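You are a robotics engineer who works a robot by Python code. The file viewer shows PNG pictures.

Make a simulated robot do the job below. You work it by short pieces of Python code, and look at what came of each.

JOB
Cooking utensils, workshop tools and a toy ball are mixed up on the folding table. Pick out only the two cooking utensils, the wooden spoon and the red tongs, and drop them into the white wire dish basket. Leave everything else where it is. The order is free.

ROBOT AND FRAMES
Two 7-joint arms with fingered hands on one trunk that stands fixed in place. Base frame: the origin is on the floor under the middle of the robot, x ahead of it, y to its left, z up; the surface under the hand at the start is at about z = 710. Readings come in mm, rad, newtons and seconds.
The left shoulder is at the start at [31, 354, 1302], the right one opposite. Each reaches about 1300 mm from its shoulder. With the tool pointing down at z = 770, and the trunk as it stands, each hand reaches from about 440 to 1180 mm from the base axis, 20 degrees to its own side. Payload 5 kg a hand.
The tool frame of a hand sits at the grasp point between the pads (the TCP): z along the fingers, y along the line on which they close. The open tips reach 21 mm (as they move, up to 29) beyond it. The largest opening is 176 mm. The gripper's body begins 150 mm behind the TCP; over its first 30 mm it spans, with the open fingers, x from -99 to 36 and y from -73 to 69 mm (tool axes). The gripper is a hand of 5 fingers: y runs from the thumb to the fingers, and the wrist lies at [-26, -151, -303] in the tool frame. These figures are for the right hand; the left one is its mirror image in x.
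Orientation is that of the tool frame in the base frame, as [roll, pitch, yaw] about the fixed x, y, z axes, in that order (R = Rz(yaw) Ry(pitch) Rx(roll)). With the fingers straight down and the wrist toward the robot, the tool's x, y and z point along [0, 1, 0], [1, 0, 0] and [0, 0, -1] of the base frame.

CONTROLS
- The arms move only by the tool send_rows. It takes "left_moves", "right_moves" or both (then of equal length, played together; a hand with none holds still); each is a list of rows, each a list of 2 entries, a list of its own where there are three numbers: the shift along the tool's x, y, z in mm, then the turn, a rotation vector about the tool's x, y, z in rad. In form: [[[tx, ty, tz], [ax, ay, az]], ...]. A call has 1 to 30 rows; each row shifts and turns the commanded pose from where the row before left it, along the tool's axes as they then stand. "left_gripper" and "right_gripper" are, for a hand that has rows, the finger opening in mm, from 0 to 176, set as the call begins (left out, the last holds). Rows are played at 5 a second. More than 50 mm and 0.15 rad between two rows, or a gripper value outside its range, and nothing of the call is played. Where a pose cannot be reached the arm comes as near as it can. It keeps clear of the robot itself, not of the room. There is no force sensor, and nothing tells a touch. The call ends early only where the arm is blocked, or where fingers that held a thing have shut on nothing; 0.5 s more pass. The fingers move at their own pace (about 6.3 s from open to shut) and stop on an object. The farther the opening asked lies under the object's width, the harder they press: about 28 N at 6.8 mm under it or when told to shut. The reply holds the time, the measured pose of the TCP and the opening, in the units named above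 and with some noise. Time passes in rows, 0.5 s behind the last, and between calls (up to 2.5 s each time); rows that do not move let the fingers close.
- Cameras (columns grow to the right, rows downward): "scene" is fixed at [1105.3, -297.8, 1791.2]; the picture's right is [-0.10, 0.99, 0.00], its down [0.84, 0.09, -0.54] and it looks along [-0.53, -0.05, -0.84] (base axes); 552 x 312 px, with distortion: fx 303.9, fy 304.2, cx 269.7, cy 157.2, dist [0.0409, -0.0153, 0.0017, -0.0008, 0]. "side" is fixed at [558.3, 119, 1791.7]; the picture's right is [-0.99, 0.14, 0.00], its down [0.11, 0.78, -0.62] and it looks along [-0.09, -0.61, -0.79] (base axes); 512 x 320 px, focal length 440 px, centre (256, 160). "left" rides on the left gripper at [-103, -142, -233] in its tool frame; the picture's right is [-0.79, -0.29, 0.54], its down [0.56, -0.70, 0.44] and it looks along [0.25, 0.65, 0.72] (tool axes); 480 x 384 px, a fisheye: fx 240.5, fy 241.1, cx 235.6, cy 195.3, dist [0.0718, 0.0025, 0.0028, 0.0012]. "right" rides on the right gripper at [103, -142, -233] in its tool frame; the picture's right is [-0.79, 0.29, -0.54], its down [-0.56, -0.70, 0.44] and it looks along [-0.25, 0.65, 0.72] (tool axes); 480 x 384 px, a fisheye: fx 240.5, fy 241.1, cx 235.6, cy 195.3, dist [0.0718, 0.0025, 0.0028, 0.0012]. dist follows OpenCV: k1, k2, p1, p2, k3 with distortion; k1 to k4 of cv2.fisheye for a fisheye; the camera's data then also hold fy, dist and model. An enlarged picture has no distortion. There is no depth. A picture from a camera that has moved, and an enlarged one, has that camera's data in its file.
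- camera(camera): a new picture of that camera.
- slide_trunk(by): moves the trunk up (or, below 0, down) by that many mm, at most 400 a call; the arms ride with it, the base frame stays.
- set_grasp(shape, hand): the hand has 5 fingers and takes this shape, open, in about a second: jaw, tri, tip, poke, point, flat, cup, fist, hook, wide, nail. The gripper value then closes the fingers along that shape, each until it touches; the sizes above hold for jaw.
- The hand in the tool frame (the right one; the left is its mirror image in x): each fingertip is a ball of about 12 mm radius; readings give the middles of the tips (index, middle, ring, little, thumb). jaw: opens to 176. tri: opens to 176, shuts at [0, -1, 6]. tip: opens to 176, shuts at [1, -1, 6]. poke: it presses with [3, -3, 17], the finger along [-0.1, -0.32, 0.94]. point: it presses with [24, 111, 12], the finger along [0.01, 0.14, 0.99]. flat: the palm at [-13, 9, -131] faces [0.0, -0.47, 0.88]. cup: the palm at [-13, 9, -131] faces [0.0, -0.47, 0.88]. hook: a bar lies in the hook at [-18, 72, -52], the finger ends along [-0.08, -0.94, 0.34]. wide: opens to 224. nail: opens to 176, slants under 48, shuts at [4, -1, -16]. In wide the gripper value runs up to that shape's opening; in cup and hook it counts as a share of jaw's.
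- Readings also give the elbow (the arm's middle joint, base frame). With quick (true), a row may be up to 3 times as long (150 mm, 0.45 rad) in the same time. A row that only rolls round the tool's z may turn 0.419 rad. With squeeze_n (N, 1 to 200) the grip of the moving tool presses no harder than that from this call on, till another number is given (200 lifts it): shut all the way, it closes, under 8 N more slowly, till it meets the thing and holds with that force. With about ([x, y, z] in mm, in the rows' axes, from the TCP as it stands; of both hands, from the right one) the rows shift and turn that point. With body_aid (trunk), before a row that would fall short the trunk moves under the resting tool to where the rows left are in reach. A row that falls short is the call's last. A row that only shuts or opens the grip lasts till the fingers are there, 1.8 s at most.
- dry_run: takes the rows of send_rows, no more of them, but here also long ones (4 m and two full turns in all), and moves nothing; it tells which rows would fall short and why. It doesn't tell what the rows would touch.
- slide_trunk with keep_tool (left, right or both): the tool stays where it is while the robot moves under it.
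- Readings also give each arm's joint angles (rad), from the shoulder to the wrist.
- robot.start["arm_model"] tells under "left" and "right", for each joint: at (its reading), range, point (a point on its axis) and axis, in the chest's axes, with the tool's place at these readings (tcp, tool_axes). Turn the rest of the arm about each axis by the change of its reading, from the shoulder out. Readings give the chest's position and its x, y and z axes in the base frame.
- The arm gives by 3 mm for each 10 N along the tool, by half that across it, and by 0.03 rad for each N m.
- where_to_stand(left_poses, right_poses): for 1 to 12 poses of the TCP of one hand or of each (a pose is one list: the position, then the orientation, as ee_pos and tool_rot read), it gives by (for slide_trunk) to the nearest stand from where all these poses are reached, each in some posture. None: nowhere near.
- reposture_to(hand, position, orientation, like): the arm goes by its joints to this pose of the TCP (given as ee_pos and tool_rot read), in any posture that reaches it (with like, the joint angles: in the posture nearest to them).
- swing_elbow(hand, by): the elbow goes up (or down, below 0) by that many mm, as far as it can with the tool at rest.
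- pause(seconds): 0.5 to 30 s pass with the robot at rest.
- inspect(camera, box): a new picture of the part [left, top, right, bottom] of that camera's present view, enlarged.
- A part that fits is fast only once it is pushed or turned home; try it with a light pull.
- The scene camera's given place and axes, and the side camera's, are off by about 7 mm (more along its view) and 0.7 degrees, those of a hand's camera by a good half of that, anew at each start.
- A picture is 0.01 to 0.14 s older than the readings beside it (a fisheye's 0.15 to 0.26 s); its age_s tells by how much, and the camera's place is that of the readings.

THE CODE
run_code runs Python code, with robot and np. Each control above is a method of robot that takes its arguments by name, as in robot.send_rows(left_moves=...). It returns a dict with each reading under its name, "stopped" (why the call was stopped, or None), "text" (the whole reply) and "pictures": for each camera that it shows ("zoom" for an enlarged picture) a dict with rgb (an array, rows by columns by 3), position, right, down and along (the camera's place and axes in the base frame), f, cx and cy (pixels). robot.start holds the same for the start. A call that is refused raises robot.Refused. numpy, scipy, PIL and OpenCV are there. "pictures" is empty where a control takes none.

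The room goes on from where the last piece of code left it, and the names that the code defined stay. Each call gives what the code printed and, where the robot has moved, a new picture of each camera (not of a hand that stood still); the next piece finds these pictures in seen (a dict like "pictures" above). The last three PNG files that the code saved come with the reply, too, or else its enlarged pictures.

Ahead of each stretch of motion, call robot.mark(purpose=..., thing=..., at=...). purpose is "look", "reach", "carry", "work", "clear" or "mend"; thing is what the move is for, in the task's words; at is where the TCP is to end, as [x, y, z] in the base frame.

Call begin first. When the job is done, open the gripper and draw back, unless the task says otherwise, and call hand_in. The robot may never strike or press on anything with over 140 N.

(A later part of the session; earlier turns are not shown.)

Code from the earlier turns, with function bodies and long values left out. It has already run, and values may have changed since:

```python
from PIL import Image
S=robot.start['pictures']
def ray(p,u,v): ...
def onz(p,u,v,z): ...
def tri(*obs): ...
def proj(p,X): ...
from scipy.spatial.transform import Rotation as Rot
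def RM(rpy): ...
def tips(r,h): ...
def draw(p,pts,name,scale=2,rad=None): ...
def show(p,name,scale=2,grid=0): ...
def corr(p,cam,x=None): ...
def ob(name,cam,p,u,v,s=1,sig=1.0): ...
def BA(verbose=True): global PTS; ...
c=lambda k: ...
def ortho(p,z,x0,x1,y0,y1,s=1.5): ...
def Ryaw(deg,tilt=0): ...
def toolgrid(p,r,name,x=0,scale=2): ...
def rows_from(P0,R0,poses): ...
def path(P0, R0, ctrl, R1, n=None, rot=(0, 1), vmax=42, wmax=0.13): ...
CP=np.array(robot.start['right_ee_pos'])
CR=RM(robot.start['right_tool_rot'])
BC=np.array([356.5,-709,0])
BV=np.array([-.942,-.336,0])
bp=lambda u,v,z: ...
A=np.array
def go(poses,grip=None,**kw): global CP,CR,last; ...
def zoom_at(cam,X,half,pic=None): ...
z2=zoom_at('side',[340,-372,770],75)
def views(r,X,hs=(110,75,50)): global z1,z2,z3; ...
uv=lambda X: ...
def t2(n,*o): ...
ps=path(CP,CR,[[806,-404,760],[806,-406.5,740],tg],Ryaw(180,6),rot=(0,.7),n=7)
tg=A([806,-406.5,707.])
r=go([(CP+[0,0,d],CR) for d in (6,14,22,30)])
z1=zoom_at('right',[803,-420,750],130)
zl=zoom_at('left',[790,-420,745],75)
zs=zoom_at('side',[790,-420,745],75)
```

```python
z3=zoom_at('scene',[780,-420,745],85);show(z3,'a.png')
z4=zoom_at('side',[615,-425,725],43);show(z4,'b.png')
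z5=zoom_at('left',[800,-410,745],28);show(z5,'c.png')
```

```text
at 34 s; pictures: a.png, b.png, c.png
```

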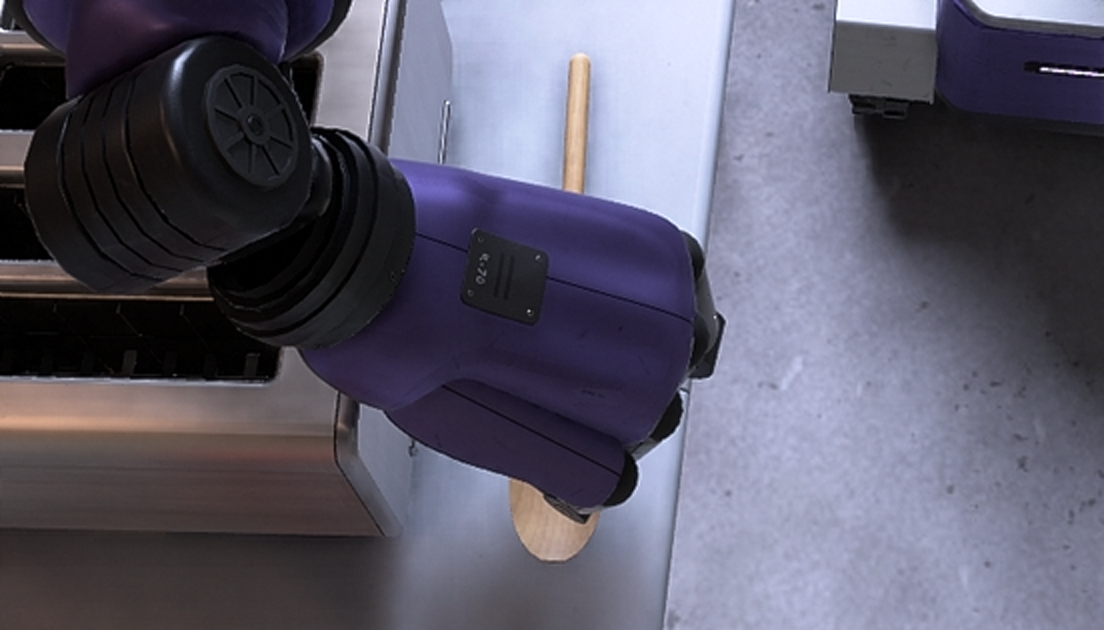

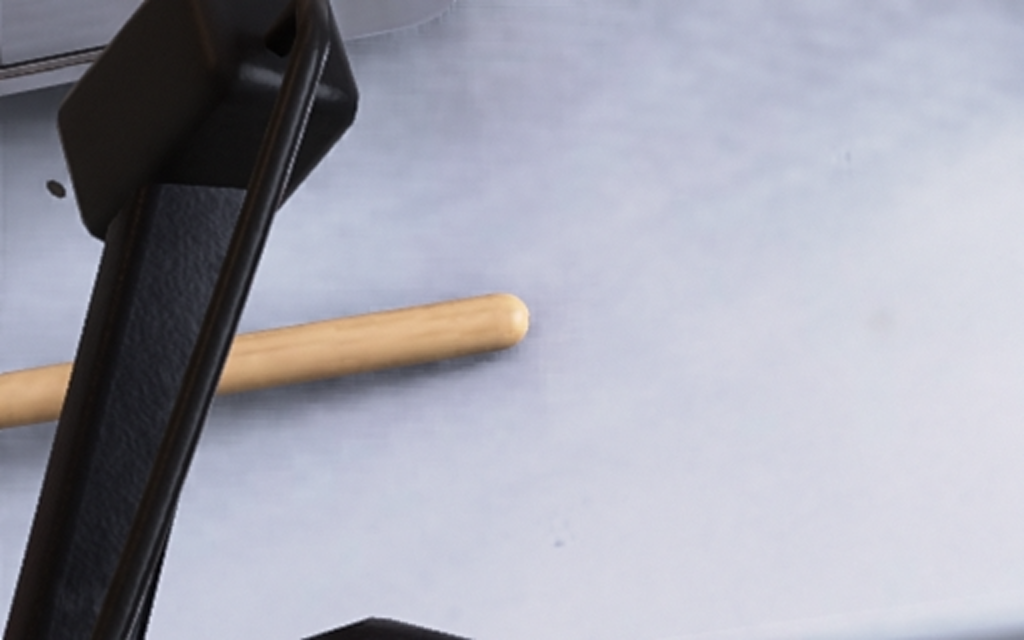

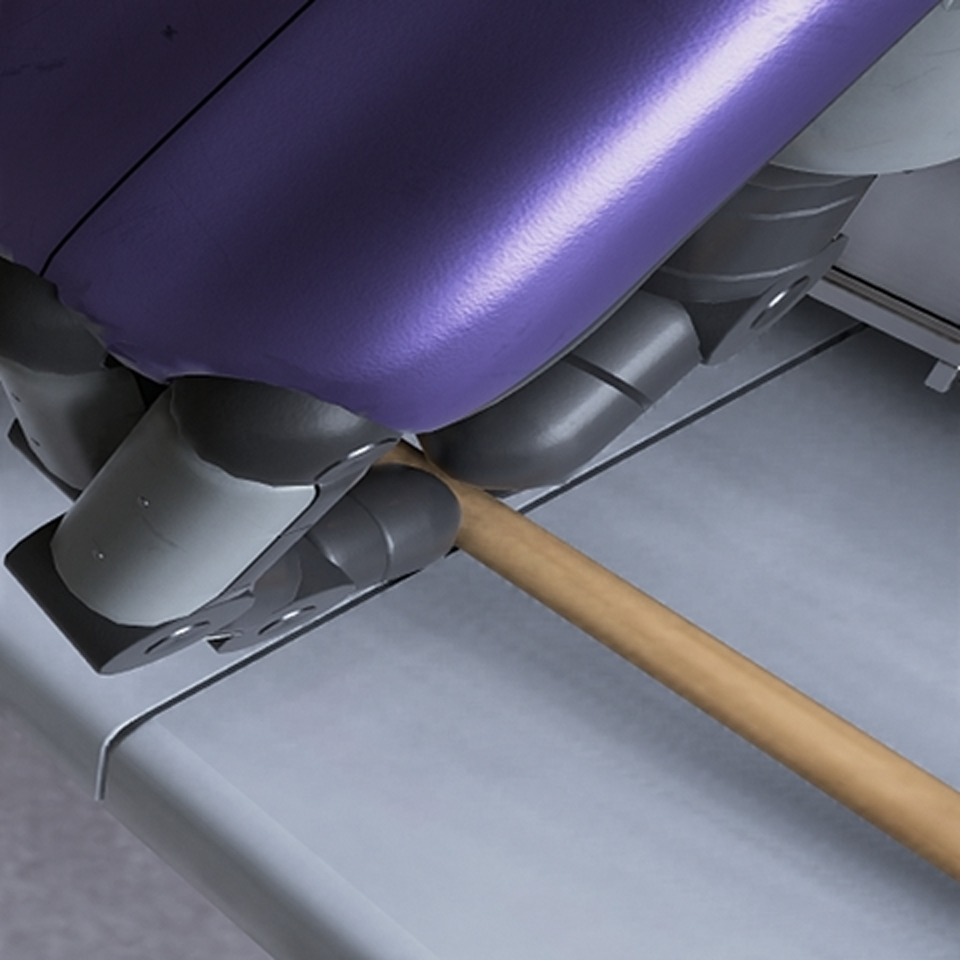

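```python
c3,c4,cs=corr(z3,'scene'),corr(z4,'side'),corr(zs,'side')
t2('end',(c3,580,62),(c4,510,320))
t2('tip',(c3,553,561),(cs,177,403))
t2('neck',(corr(z1,'right'),540,403),(cs,405,358))
```

```text
end [ 615.8 -430.9  717.4] [0.1, 0.1] uvz [-174.8 -337.7  717.4]
tip [ 905.5 -397.9  760.8] [1.2, 1.2] uvz [-108.6 -621.7  760.8]
neck [ 825.  -406.4  752.9] [2.3, 2.3] uvz [-127.6 -543.   752.9]
at 34 s; pictures: none, as the robot has not moved
```

```python
r=go([(CP+[0,0,d],CR) for d in (7,15,23)])
z1=zoom_at('right',[780,-420,765],150);zs=zoom_at('side',[780,-420,755],80);z3=zoom_at('scene',[780,-420,745],85)
show(z1,'a.png');show(zs,'b.png');show(z3,'c.png')
print(tips(r,'right')[[0,4]])
```

```text
stopped None cmd [ 806.  -406.5  760. ]
time_s: 34.7
right_ee_pos: [803.2, -408.1, 760.1]
right_tool_rot: [-3.08, 0.003, -3.141]
right_grip_width: 0.1
right_shape: nail
right_fingertips: [[5.1, 11.5, -14.6], [-14.7, -4.0, -102.1], [-43.6, -8.0, -114.0], [-64.8, -8.9, -123.1], [3.1, -16.3, -16.4]]
right_joint angles: [0.869, 0.607, -0.613, 1.201, 1.407, -1.555, -1.299]
right_elbow: [357.6, -618.4, 1037.0]
right joints allow a turn about the tool's z of: [3.665, -1.745]
trunk travel left (down, up): [-460.0, 341.0]
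chest position: [29.5, 0.4, 1301.9]
chest axes: [[0.9984, 0.0, -0.0574], [0.0, 1.0, 0.0001], [0.0574, -0.0001, 0.9984]]
[[ 798.051 -395.726  773.949]
 [ 800.057 -423.361  777.463]]
at 35 s; pictures: scene, right, side, a.png, b.png, c.png
```

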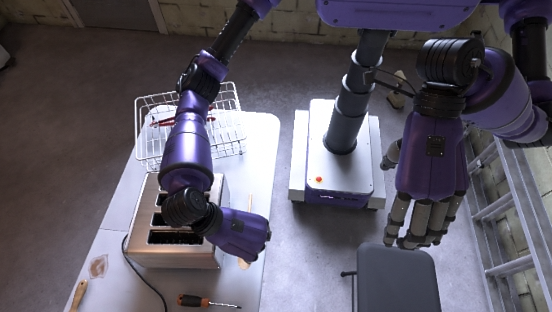

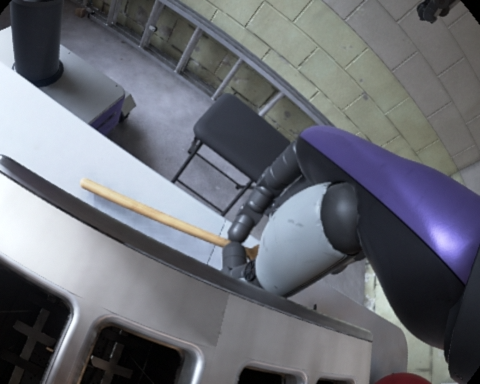

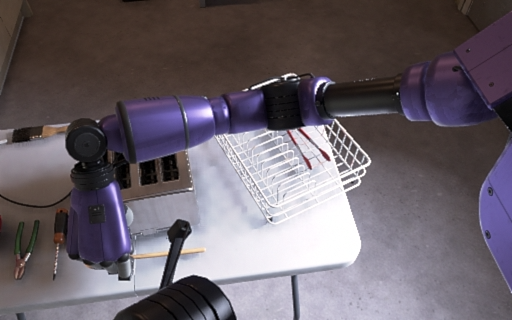

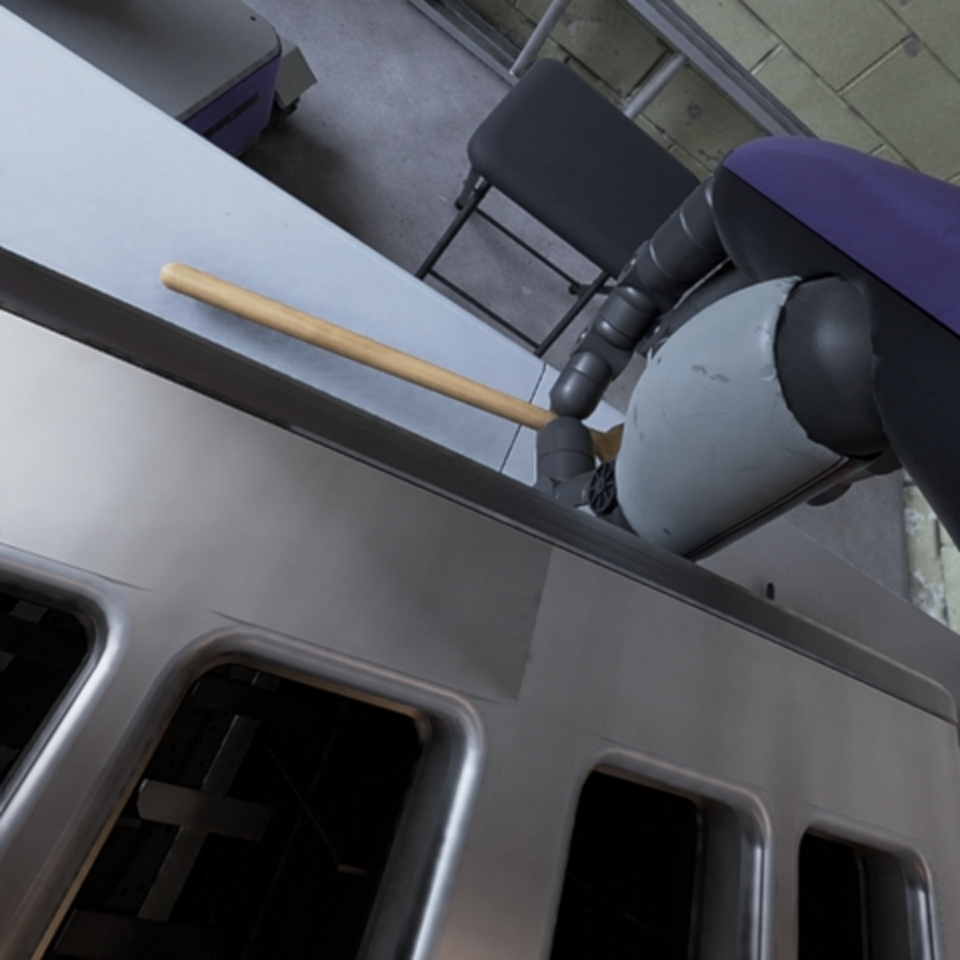

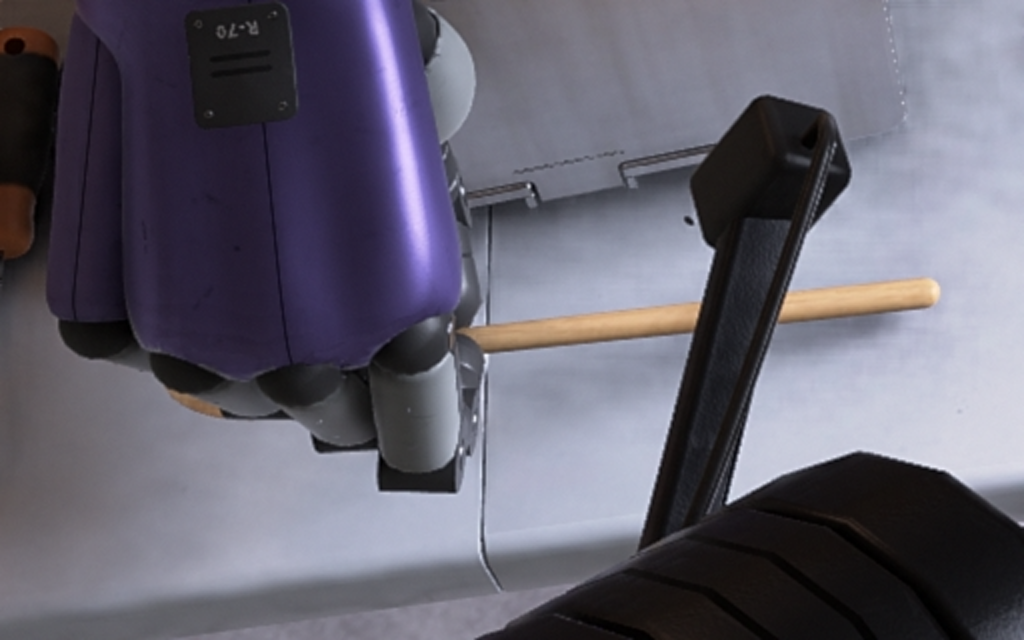

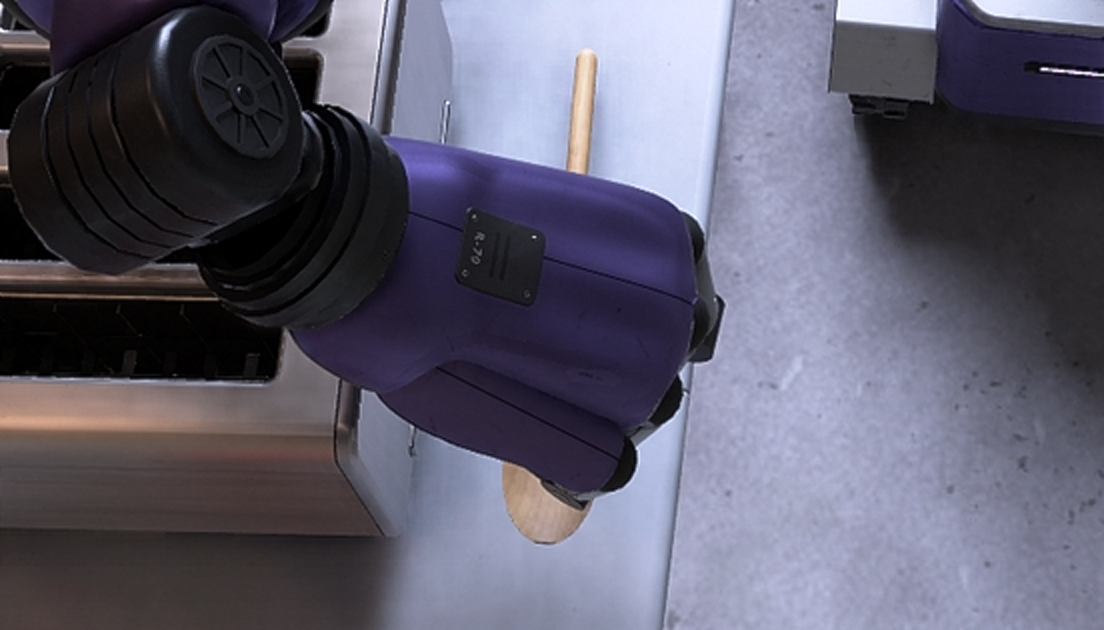

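```python
c1,cs,c3=corr(z1,'right'),corr(zs,'side'),corr(z3,'scene')
P=A(r['right_ee_pos']);R=RM(r['right_tool_rot'])
E=t2('end',(c3,587,57),(cs,928,293),(c1,172,276))
Et=R.T@(E-P);print(Et)
zz=zoom_at('right',P+R@[4,-2,-8],40);show(zz,'a.png')
z5=zoom_at('left',P+R@[4,-2,-8],28);show(z5,'b.png')
Nt=A([4,-2,-5.]);Tt=Et+(Nt-Et)/np.linalg.norm(Nt-Et)*295;print(Tt)
print(onz(c3,546/2,544/2,(P+R@Tt)[2]+4),P+R@Tt)
```

```text
end [ 616.8 -425.7  727.8] [0.3, 1.0, 0.9] uvz [-179.4 -340.4  727.8]
[186.506 -15.503  32.757]
[-101.621    5.814  -26.851]
[ 903.385 -400.043  790.847] [ 904.737 -400.584  786.847]
at 35 s; pictures: a.png, b.png
```

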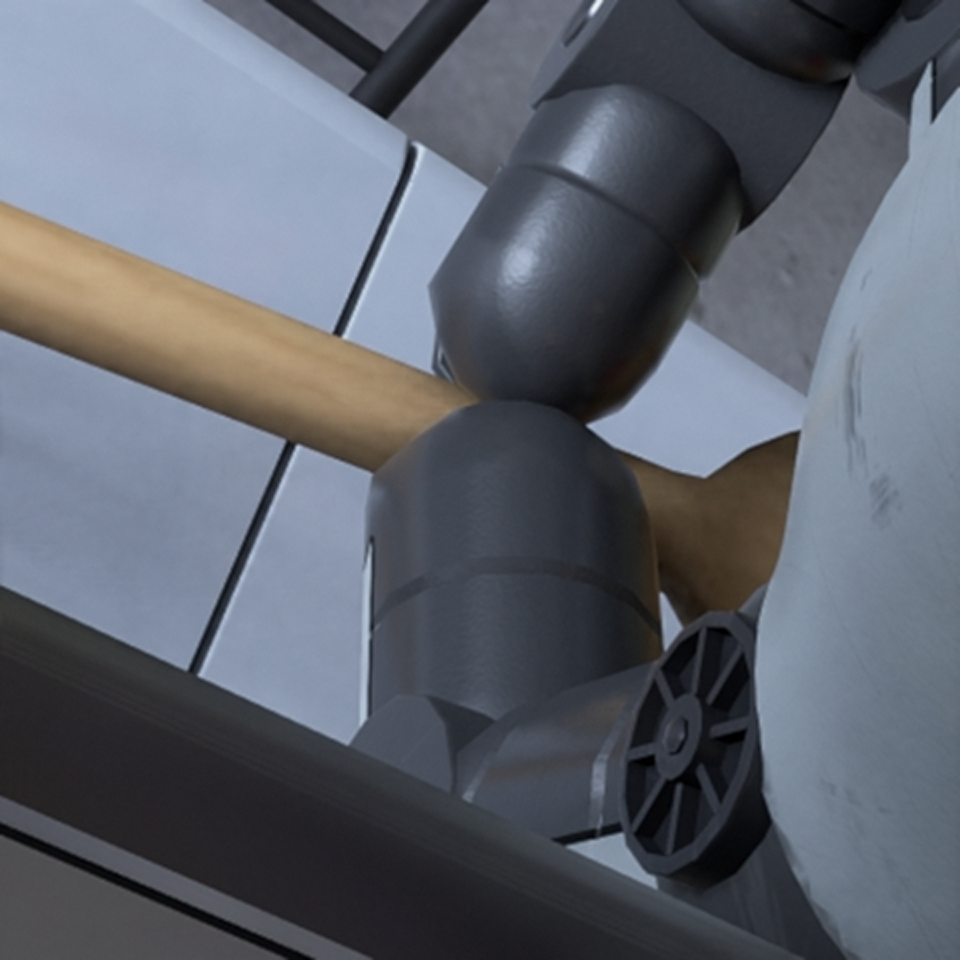

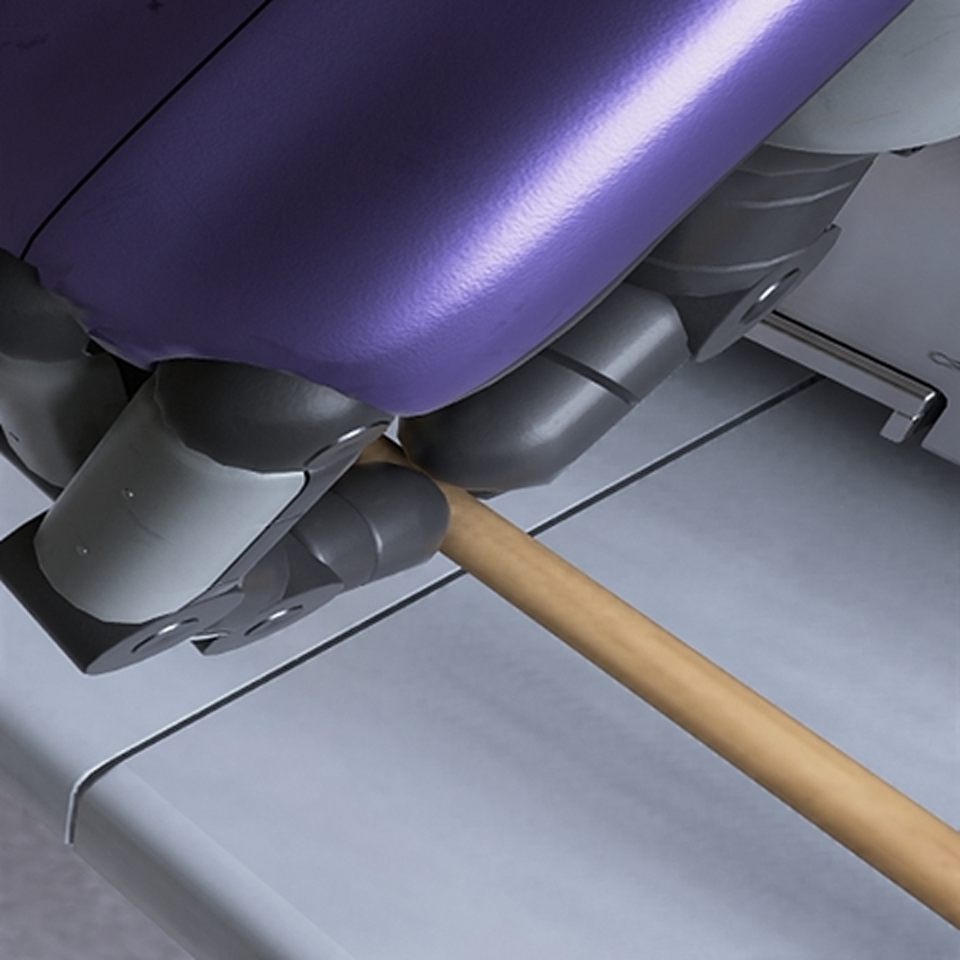

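```python
tg=bp(72,45,925)
R1=Ryaw(106)@Rot.from_rotvec([0,np.radians(10),0]).as_matrix()
ps=path(CP,CR,[[803,-400,900],[650,-380,1000],[420,-560,990],bp(72,45,985),tg],R1,rot=(.2,.95),vmax=34)
for P,R in ps[::2]:print(P.round(),(P+R@Et).round(),(P+R@Tt).round(),(P+R@[0,-72,-20]).round())
d=robot.dry_run(right_moves=rows_from(CP,CR,ps))['text'];print(len(ps),d)
assert d.startswith('every row') and len(ps)<=30
robot.mark(purpose='carry',thing='wooden spoon',at=bp(72,45,805).tolist())
r=go(ps)
views(r,bp(20,45,870),(160,110,80))
```

```text
[ 806. -406.  770.] [ 619. -424.  738.] [ 907. -399.  796.] [ 806. -477.  794.]
[ 794. -404.  816.] [ 608. -421.  784.] [ 896. -397.  842.] [ 794. -475.  840.]
[ 758. -407.  872.] [ 571. -425.  840.] [ 860. -400.  898.] [ 758. -478.  896.]
[ 707. -422.  913.] [ 520. -421.  882.] [ 809. -424.  938.] [ 701. -492.  936.]
[ 652. -447.  940.] [ 466. -417.  913.] [ 752. -466.  964.] [ 635. -516.  963.]
[ 597. -481.  959.] [ 418. -422.  934.] [ 694. -515.  981.] [ 570. -547.  980.]
[ 544. -521.  970.] [ 376. -435.  949.] [ 635. -570.  990.] [ 507. -583.  990.]
[ 495. -566.  976.] [ 341. -455.  959.] [ 577. -629.  994.] [ 449. -622.  996.]
[ 449. -616.  977.] [ 315. -482.  965.] [ 522. -691.  993.] [ 396. -664.  997.]
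[ 408. -669.  974.] [ 295. -516.  966.] [ 468. -754.  987.] [ 348. -709.  994.]
[ 372. -724.  966.] [ 284. -556.  962.] [ 418. -818.  976.] [ 307. -755.  985.]
[ 345. -777.  947.] [ 278. -599.  947.] [ 379. -876.  956.] [ 276. -800.  967.]
[ 338. -792.  925.] [ 271. -614.  925.] [ 373. -891.  934.] [ 270. -815.  945.]
25 every row is in reach
right fingertips at the last pose, as now bent (base frame): [[346.0, -787.0, 940.0], [340.0, -825.0, 1023.0], [345.0, -855.0, 1030.0], [350.0, -877.0, 1035.0], [320.0, -797.0, 942.0]]
stopped None cmd [ 338.3 -791.9  925. ]
time_s: 40.5
right_ee_pos: [336.2, -793.4, 924.5]
right_tool_rot: [3.137, -0.178, 1.853]
right_grip_width: 0.1
right_shape: nail
right_fingertips: [[5.3, 12.0, -14.0], [-14.7, -4.0, -102.1], [-43.6, -8.0, -114.0], [-64.8, -8.9, -123.1], [2.6, -16.2, -16.2]]
right_joint angles: [-0.513, 0.703, 1.175, 1.988, 1.532, -1.691, -0.499]
right_elbow: [-148.6, -702.0, 988.5]
right joints allow a turn about the tool's z of: [2.269, -2.269]
trunk travel left (down, up): [-460.0, 341.0]
chest position: [29.4, -0.6, 1302.0]
chest axes: [[0.9984, 0.0001, -0.0572], [0.0, 1.0, 0.0002], [0.0572, -0.0002, 0.9984]]
at 40 s; pictures: scene, right, side, a.png, b.png, c.png
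```

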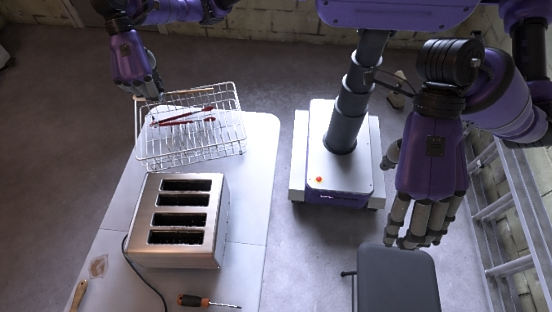

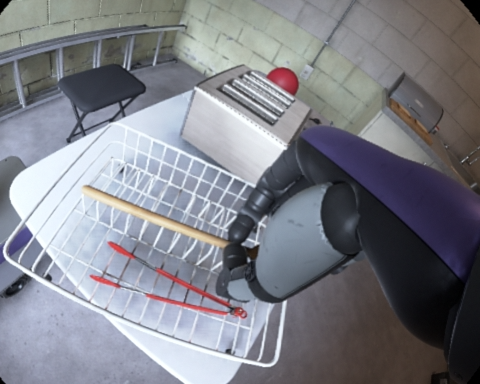

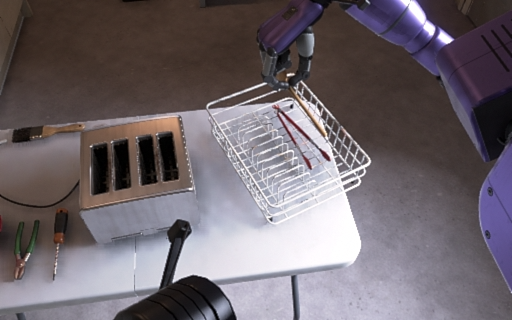

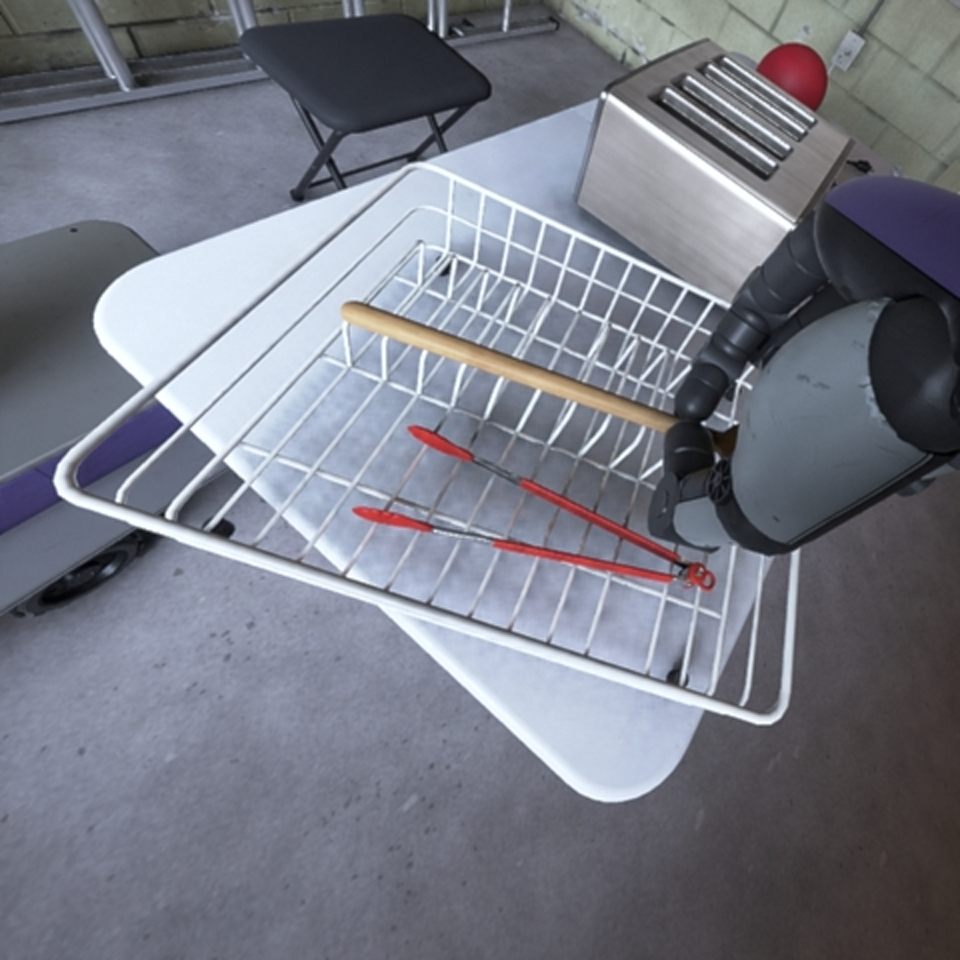

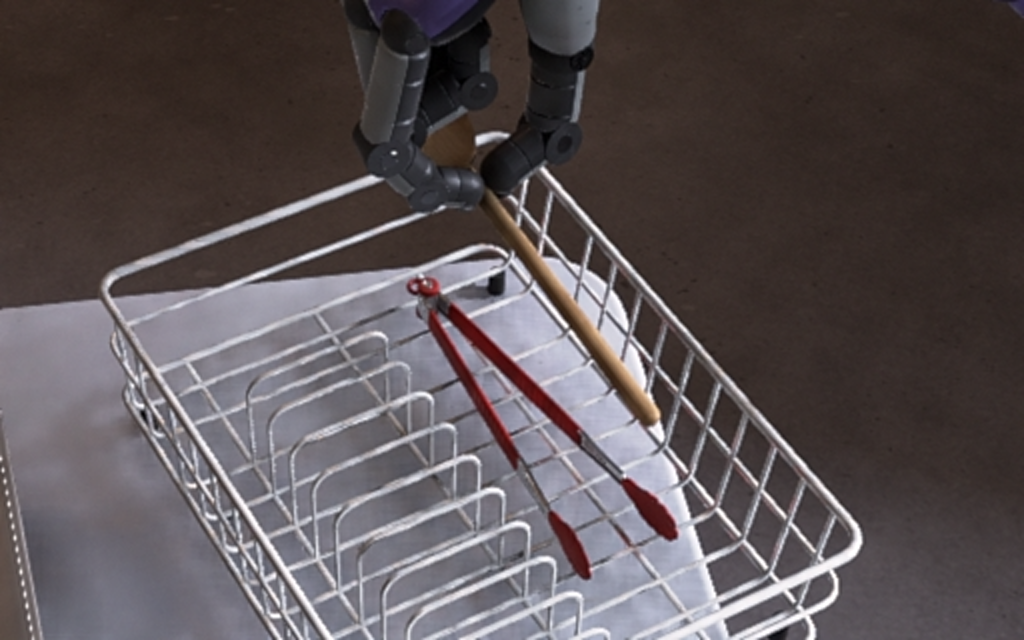

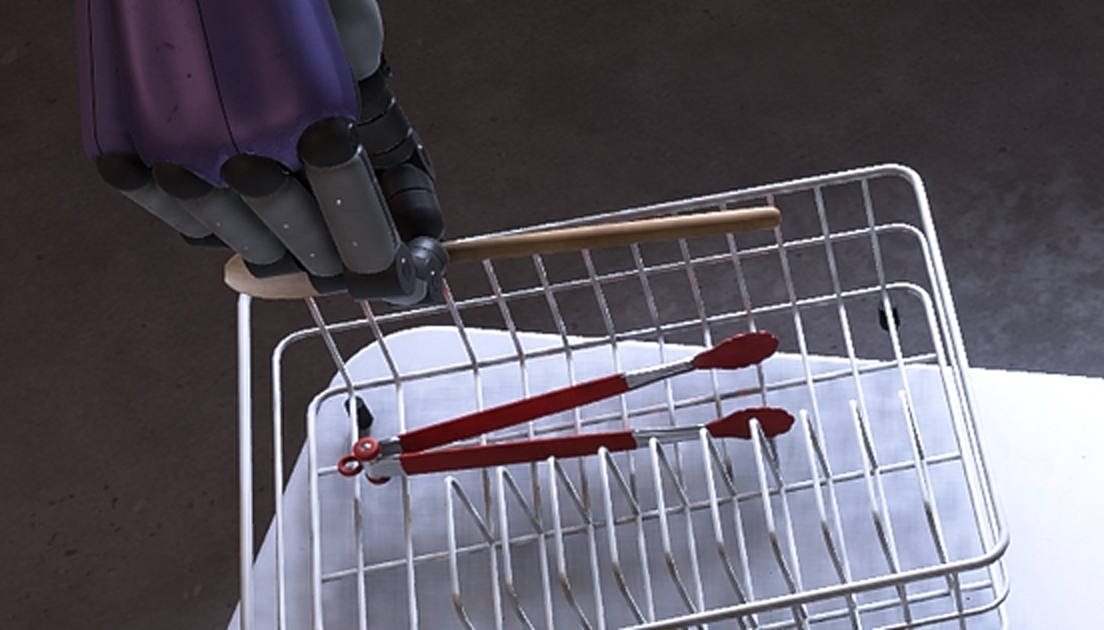

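```python
c1,c2,c3=corr(z1,'right'),corr(z2,'side'),corr(z3,'scene')
P=A(r['right_ee_pos']);R=RM(r['right_tool_rot'])
E=t2('end',(c1,351,312),(c2,651,416),(c3,772,217));Et=R.T@(E-P);print(Et,uv(P))
Tt=Et+(Nt-Et)/np.linalg.norm(Nt-Et)*295
t2('tipB',(c1,408,429),(c2,586,577),(c3,793,421));t2('rivet',(c1,697,573),(c2,429,286),(c3,366,449))
t2('loop',(c2,385,336),(c3,450,481));t2('rimBL',(c1,58,478),(c2,855,540),(c3,908,170))
R1=Ryaw(111,-18)@Rot.from_rotvec([0,np.radians(10),0]).as_matrix()
from scipy.optimize import brentq
mk=lambda a:Ryaw(a,-18)@Rot.from_rotvec([0,np.radians(11.5),0]).as_matrix()
tg=bp(70,26,795)
a=brentq(lambda a:(tg+mk(a)@Et-BC)@BV-21,95,120);R1=mk(a)
print(a,uv(tg+R1@Et),uv(tg+R1@Nt),uv(tg+R1@Tt))
ps=path(CP,CR,[bp(71,38,860),tg],R1,rot=(0,.85),n=8)
print(robot.dry_run(right_moves=rows_from(CP,CR,ps))['text'])
```

```text
end [ 269.6 -617.   914.8] [1.0, 0.8, 0.7] uvz [-115.9   50.9  914.8]
[183.281 -15.04   42.76 ] [ 72.7  47.5 924.5]
tipB [ 285.8 -628.7  749.3] [1.6, 2.4, 1.2] uvz [-99.4  39.6 749.3]
rivet [ 345.8 -883.   763.2] [0.8, 1.6, 1.2] uvz [160.3  68.5 763.2]
loop [ 391.5 -804.1  801.6] [1.4, 1.4] uvz [101.3  -1.  801.6]
rimBL [ 146.6 -571.   836.3] [1.0, 1.7, 1.8] uvz [-200.5  151.4  836.3]
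104.26341772284793 [-118.5   21.   785.3] [ 66.8  29.4 799.8] [175.3  34.3 808.3]
every row is in reach
right fingertips at the last pose, as now bent (base frame): [[359.0, -779.0, 813.0], [329.0, -826.0, 886.0], [331.0, -858.0, 891.0], [334.0, -880.0, 895.0], [334.0, -790.0, 806.0]]
at 40 s; pictures: scene, side
```

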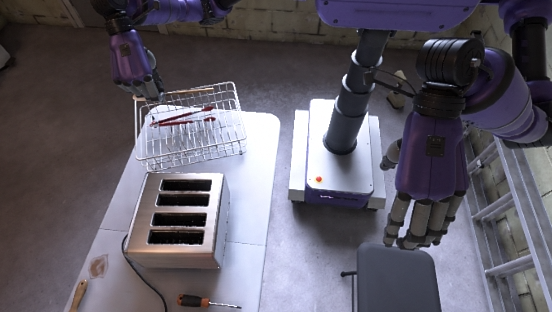

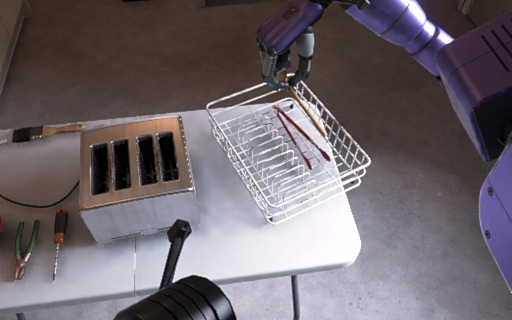

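```python
mk=lambda a:Ryaw(a,-18)@Rot.from_rotvec([0,np.radians(14.5),0]).as_matrix()
tg=bp(70,26,795)
a=brentq(lambda a:(tg+mk(a)@Et-BC)@BV-21,95,120);R1=mk(a)
ps=path(CP,CR,[bp(71,38,860),tg],R1,rot=(0,.85),n=8)
d=robot.dry_run(right_moves=rows_from(CP,CR,ps))['text'];assert d.startswith('every row'),d
robot.mark(purpose='carry',thing='wooden spoon',at=tg.tolist())
r=go(ps);print(uv(A(r['right_ee_pos'])))
views(r,bp(20,35,790),(150,80,70))
```

```text
stopped None cmd [ 355.5 -783.7  795. ]
time_s: 42.5
right_ee_pos: [355.0, -783.7, 794.3]
right_tool_rot: [2.82, -0.241, 1.883]
right_grip_width: 0.1
right_shape: nail
right_fingertips: [[5.3, 12.0, -14.0], [-14.7, -4.0, -102.1], [-43.6, -8.0, -114.0], [-64.8, -8.9, -123.1], [2.6, -16.2, -16.2]]
right_joint angles: [-0.424, 0.44, 1.107, 1.805, 1.59, -1.52, -0.862]
right_elbow: [-152.8, -597.8, 904.5]
right joints allow a turn about the tool's z of: [2.094, -2.618]
trunk travel left (down, up): [-460.0, 341.0]
chest position: [29.3, -0.6, 1302.0]
chest axes: [[0.9984, 0.0001, -0.0572], [0.0, 1.0, 0.0002], [0.0572, -0.0002, 0.9984]]
[ 69.9  26.5 794.3]
at 43 s; pictures: scene, right, side, a.png, b.png, c.png
```

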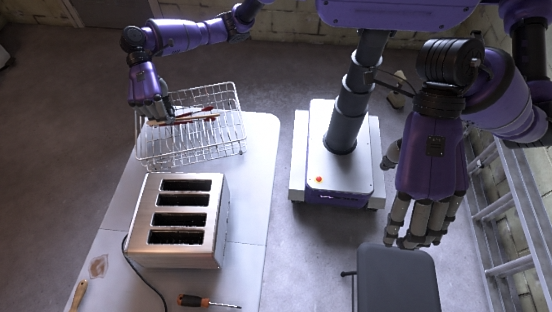

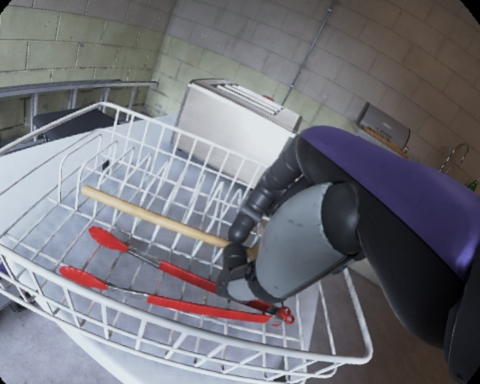

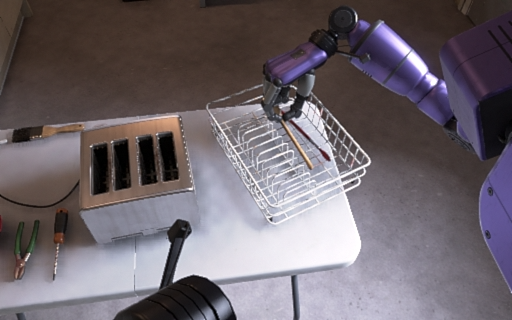

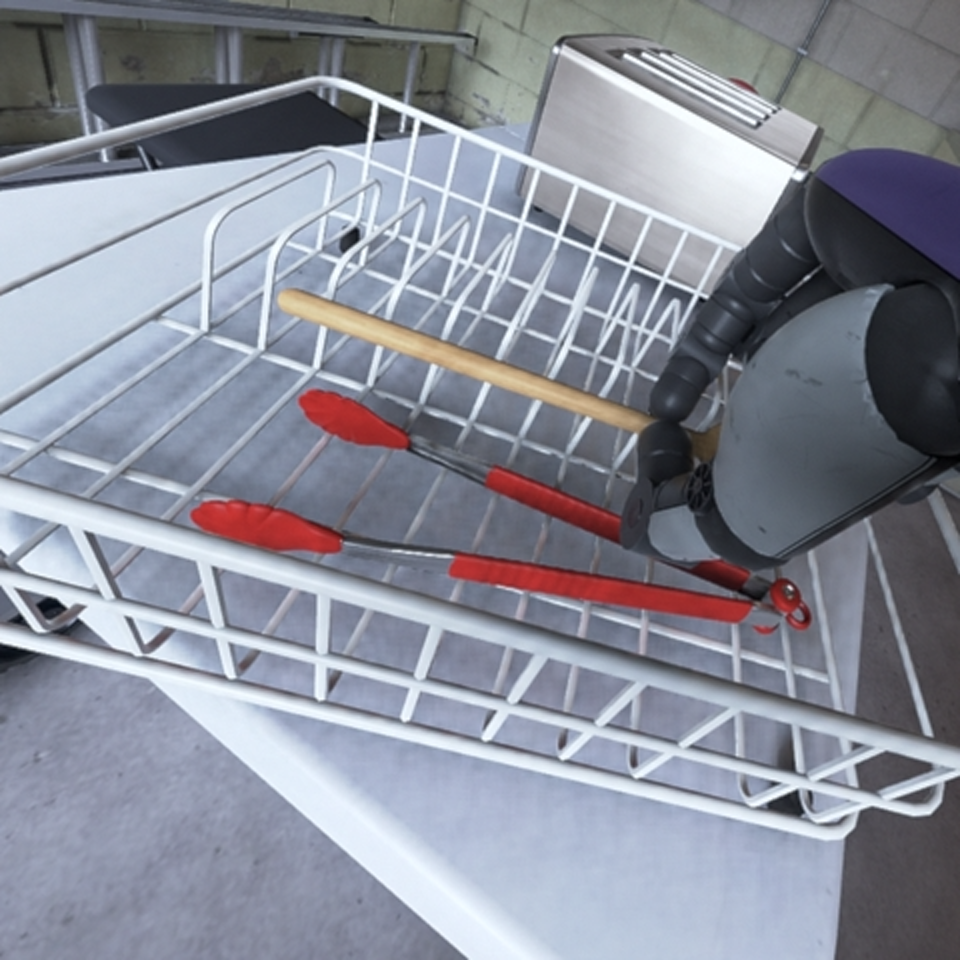

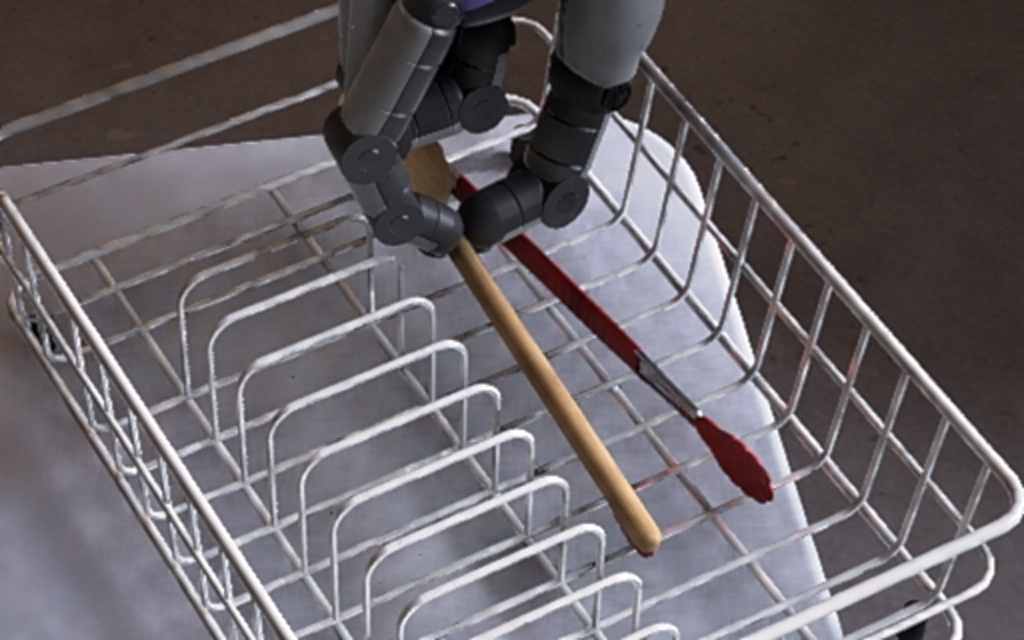

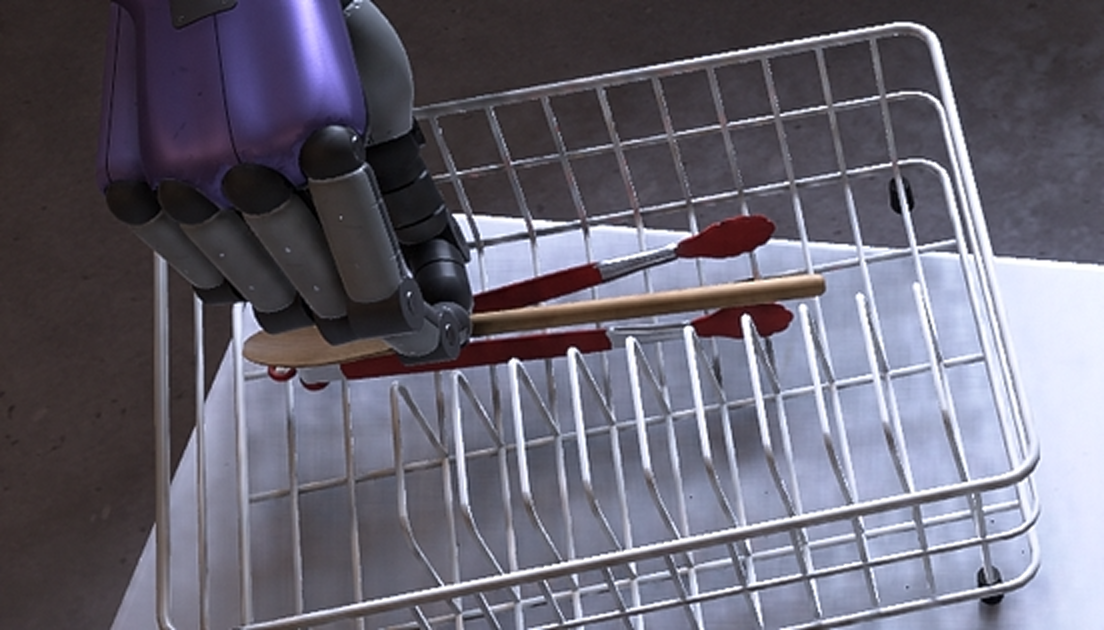

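```python
robot.mark(purpose='clear',thing='wooden spoon',at=CP.tolist())
r=go([(CP,CR)],22)
views(r,bp(20,35,770),(150,100,70))
```

```text
stopped None cmd [ 355.5 -783.7  795. ]
time_s: 44.2
right_ee_pos: [352.5, -785.7, 794.9]
right_tool_rot: [2.819, -0.238, 1.882]
right_grip_width: 22.2
right_shape: nail
right_fingertips: [[4.0, 24.5, -13.6], [-15.8, -7.3, -82.2], [-42.7, -12.6, -96.9], [-63.9, -12.8, -109.6], [2.4, -25.9, -15.5]]
right_joint angles: [-0.426, 0.438, 1.108, 1.806, 1.59, -1.52, -0.86]
right_elbow: [-152.8, -597.8, 904.5]
right joints allow a turn about the tool's z of: [2.094, -2.618]
trunk travel left (down, up): [-460.0, 341.0]
chest position: [29.2, -0.5, 1302.0]
chest axes: [[0.9984, 0.0001, -0.0571], [0.0, 1.0, 0.0001], [0.0571, -0.0001, 0.9984]]
at 44 s; pictures: scene, right, side, a.png, b.png, c.png
```

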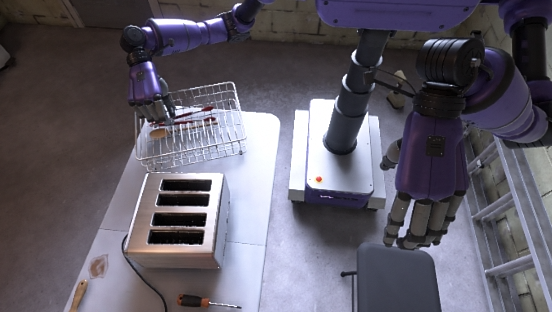

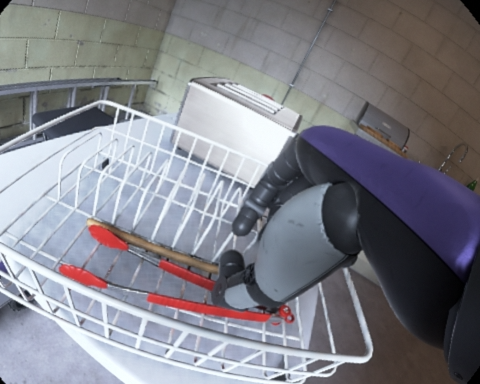

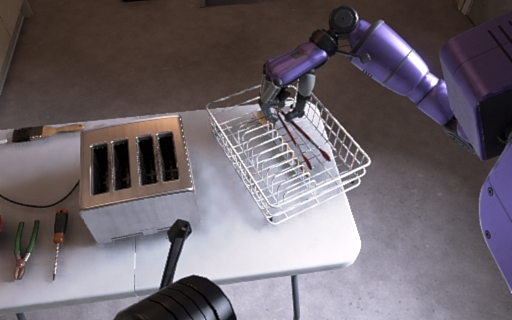

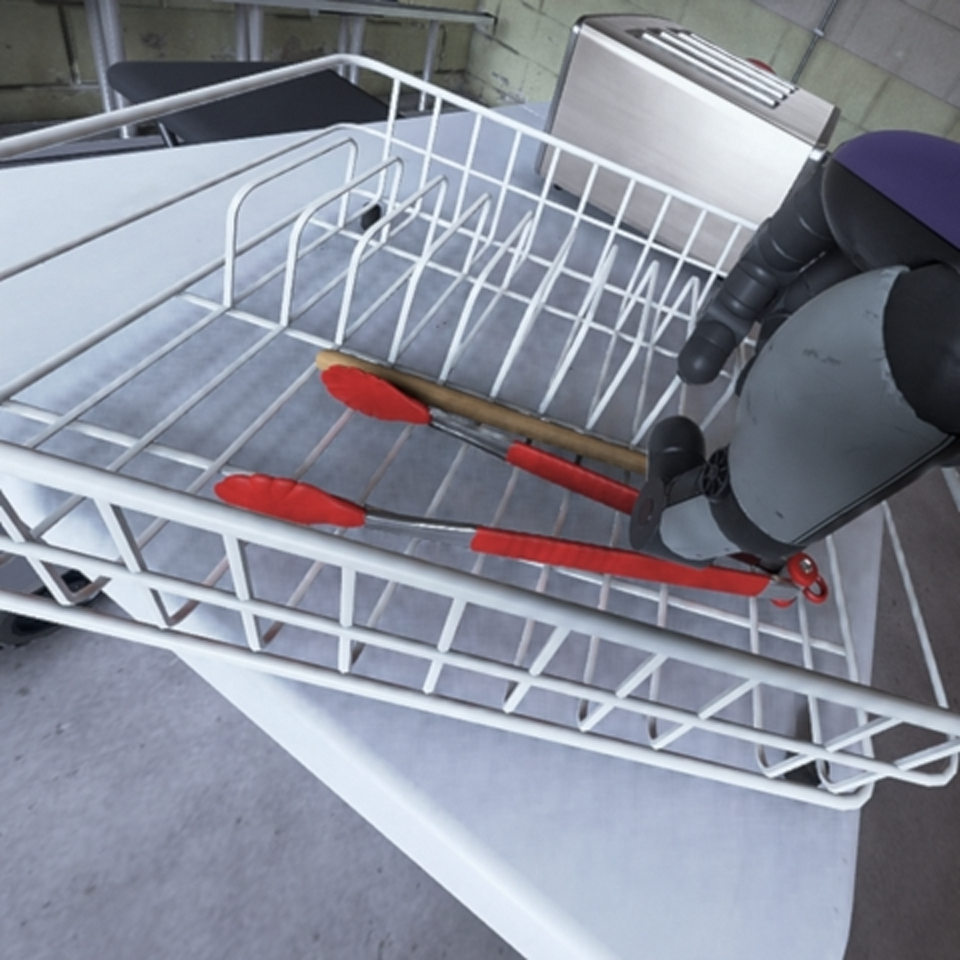

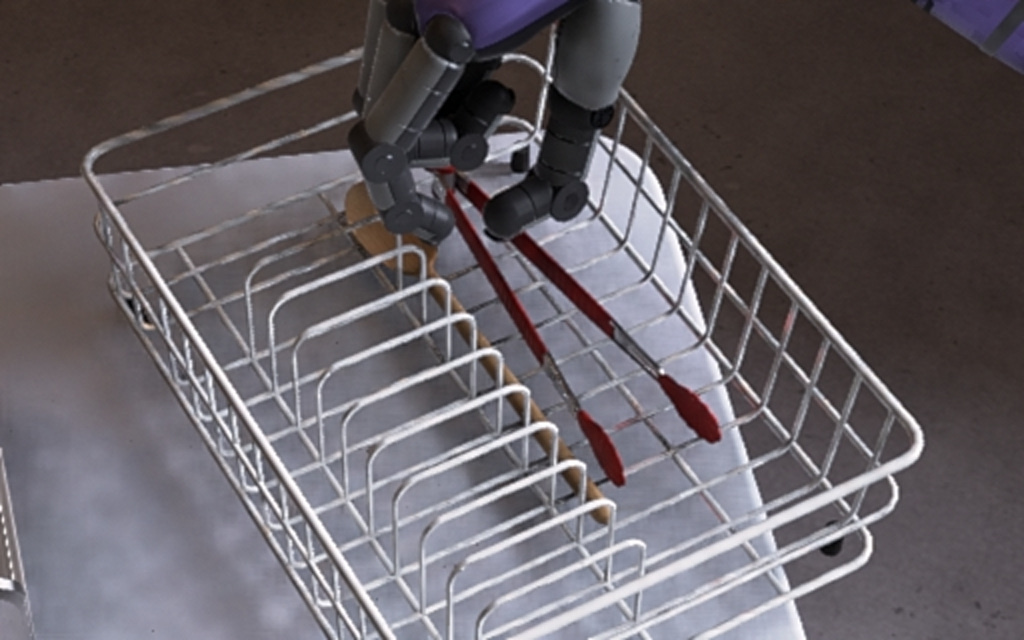

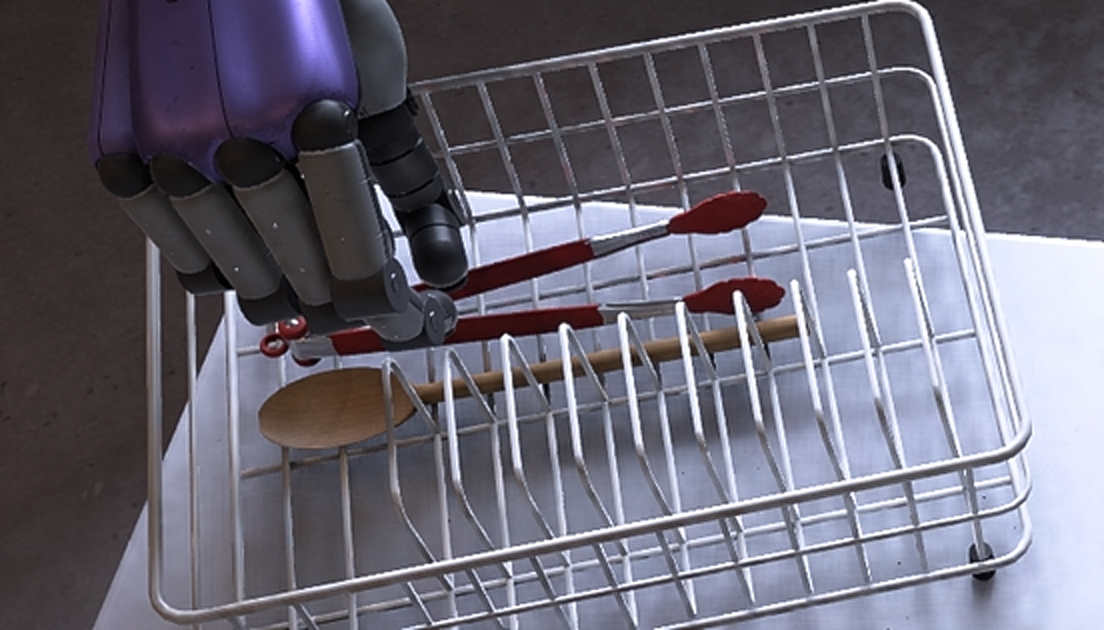

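```python
tg=A([440,-750,1050.])
ps=path(CP,CR,[CP+[0,0,140],tg],Ryaw(105),rot=(0.05,1),n=10)
d=robot.dry_run(right_moves=rows_from(CP,CR,ps))['text'];assert d.startswith('every row'),d
robot.mark(purpose='clear',thing='wooden spoon',at=tg.tolist())
r=go(ps,90)
n1=robot.camera(camera='side')['pictures']['side'];n2=robot.camera(camera='scene')['pictures']['scene'];n3=robot.camera(camera='left')['pictures']['left']
df=lambda a,b:np.clip(np.abs(a['rgb'].astype(int)-b['rgb'].astype(int))*3,0,255).astype(np.uint8)
im=np.zeros((704,1064,3),np.uint8);im[:320,:512]=df(n1,S['side']);im[:312,512:]=df(n2,S['scene']);im[320:,:480]=df(n3,S['left']);im[320:,512:992]=n3['rgb']
Image.fromarray(im).save('a.png')
show(robot.inspect(camera='side',box=[155,62,425,232])['pictures']['zoom'],'b.png')
show(robot.inspect(camera='scene',box=[105,70,295,180])['pictures']['zoom'],'c.png')
```

```text
stopped None cmd [ 440. -750. 1050.]
time_s: 46.6
right_ee_pos: [437.6, -751.4, 1051.4]
right_tool_rot: [-3.133, 0.002, 1.829]
right_grip_width: 89.5
right_shape: nail
right_fingertips: [[1.0, 57.9, 7.3], [-15.3, -6.3, -82.5], [-42.7, -12.6, -96.9], [-62.5, -14.8, -109.6], [0.2, -58.9, 4.7]]
right_joint angles: [-0.412, 0.956, 1.105, 2.14, 1.461, -1.66, -0.192]
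right_elbow: [-69.0, -782.9, 1059.4]
right joints allow a turn about the tool's z of: [1.571, -3.142]
trunk travel left (down, up): [-460.0, 341.0]
chest position: [29.6, -0.3, 1302.0]
chest axes: [[0.9984, 0.0, -0.0574], [0.0, 1.0, -0.0001], [0.0574, 0.0001, 0.9984]]
at 47 s; pictures: scene, right, side, a.png, b.png, c.png
```

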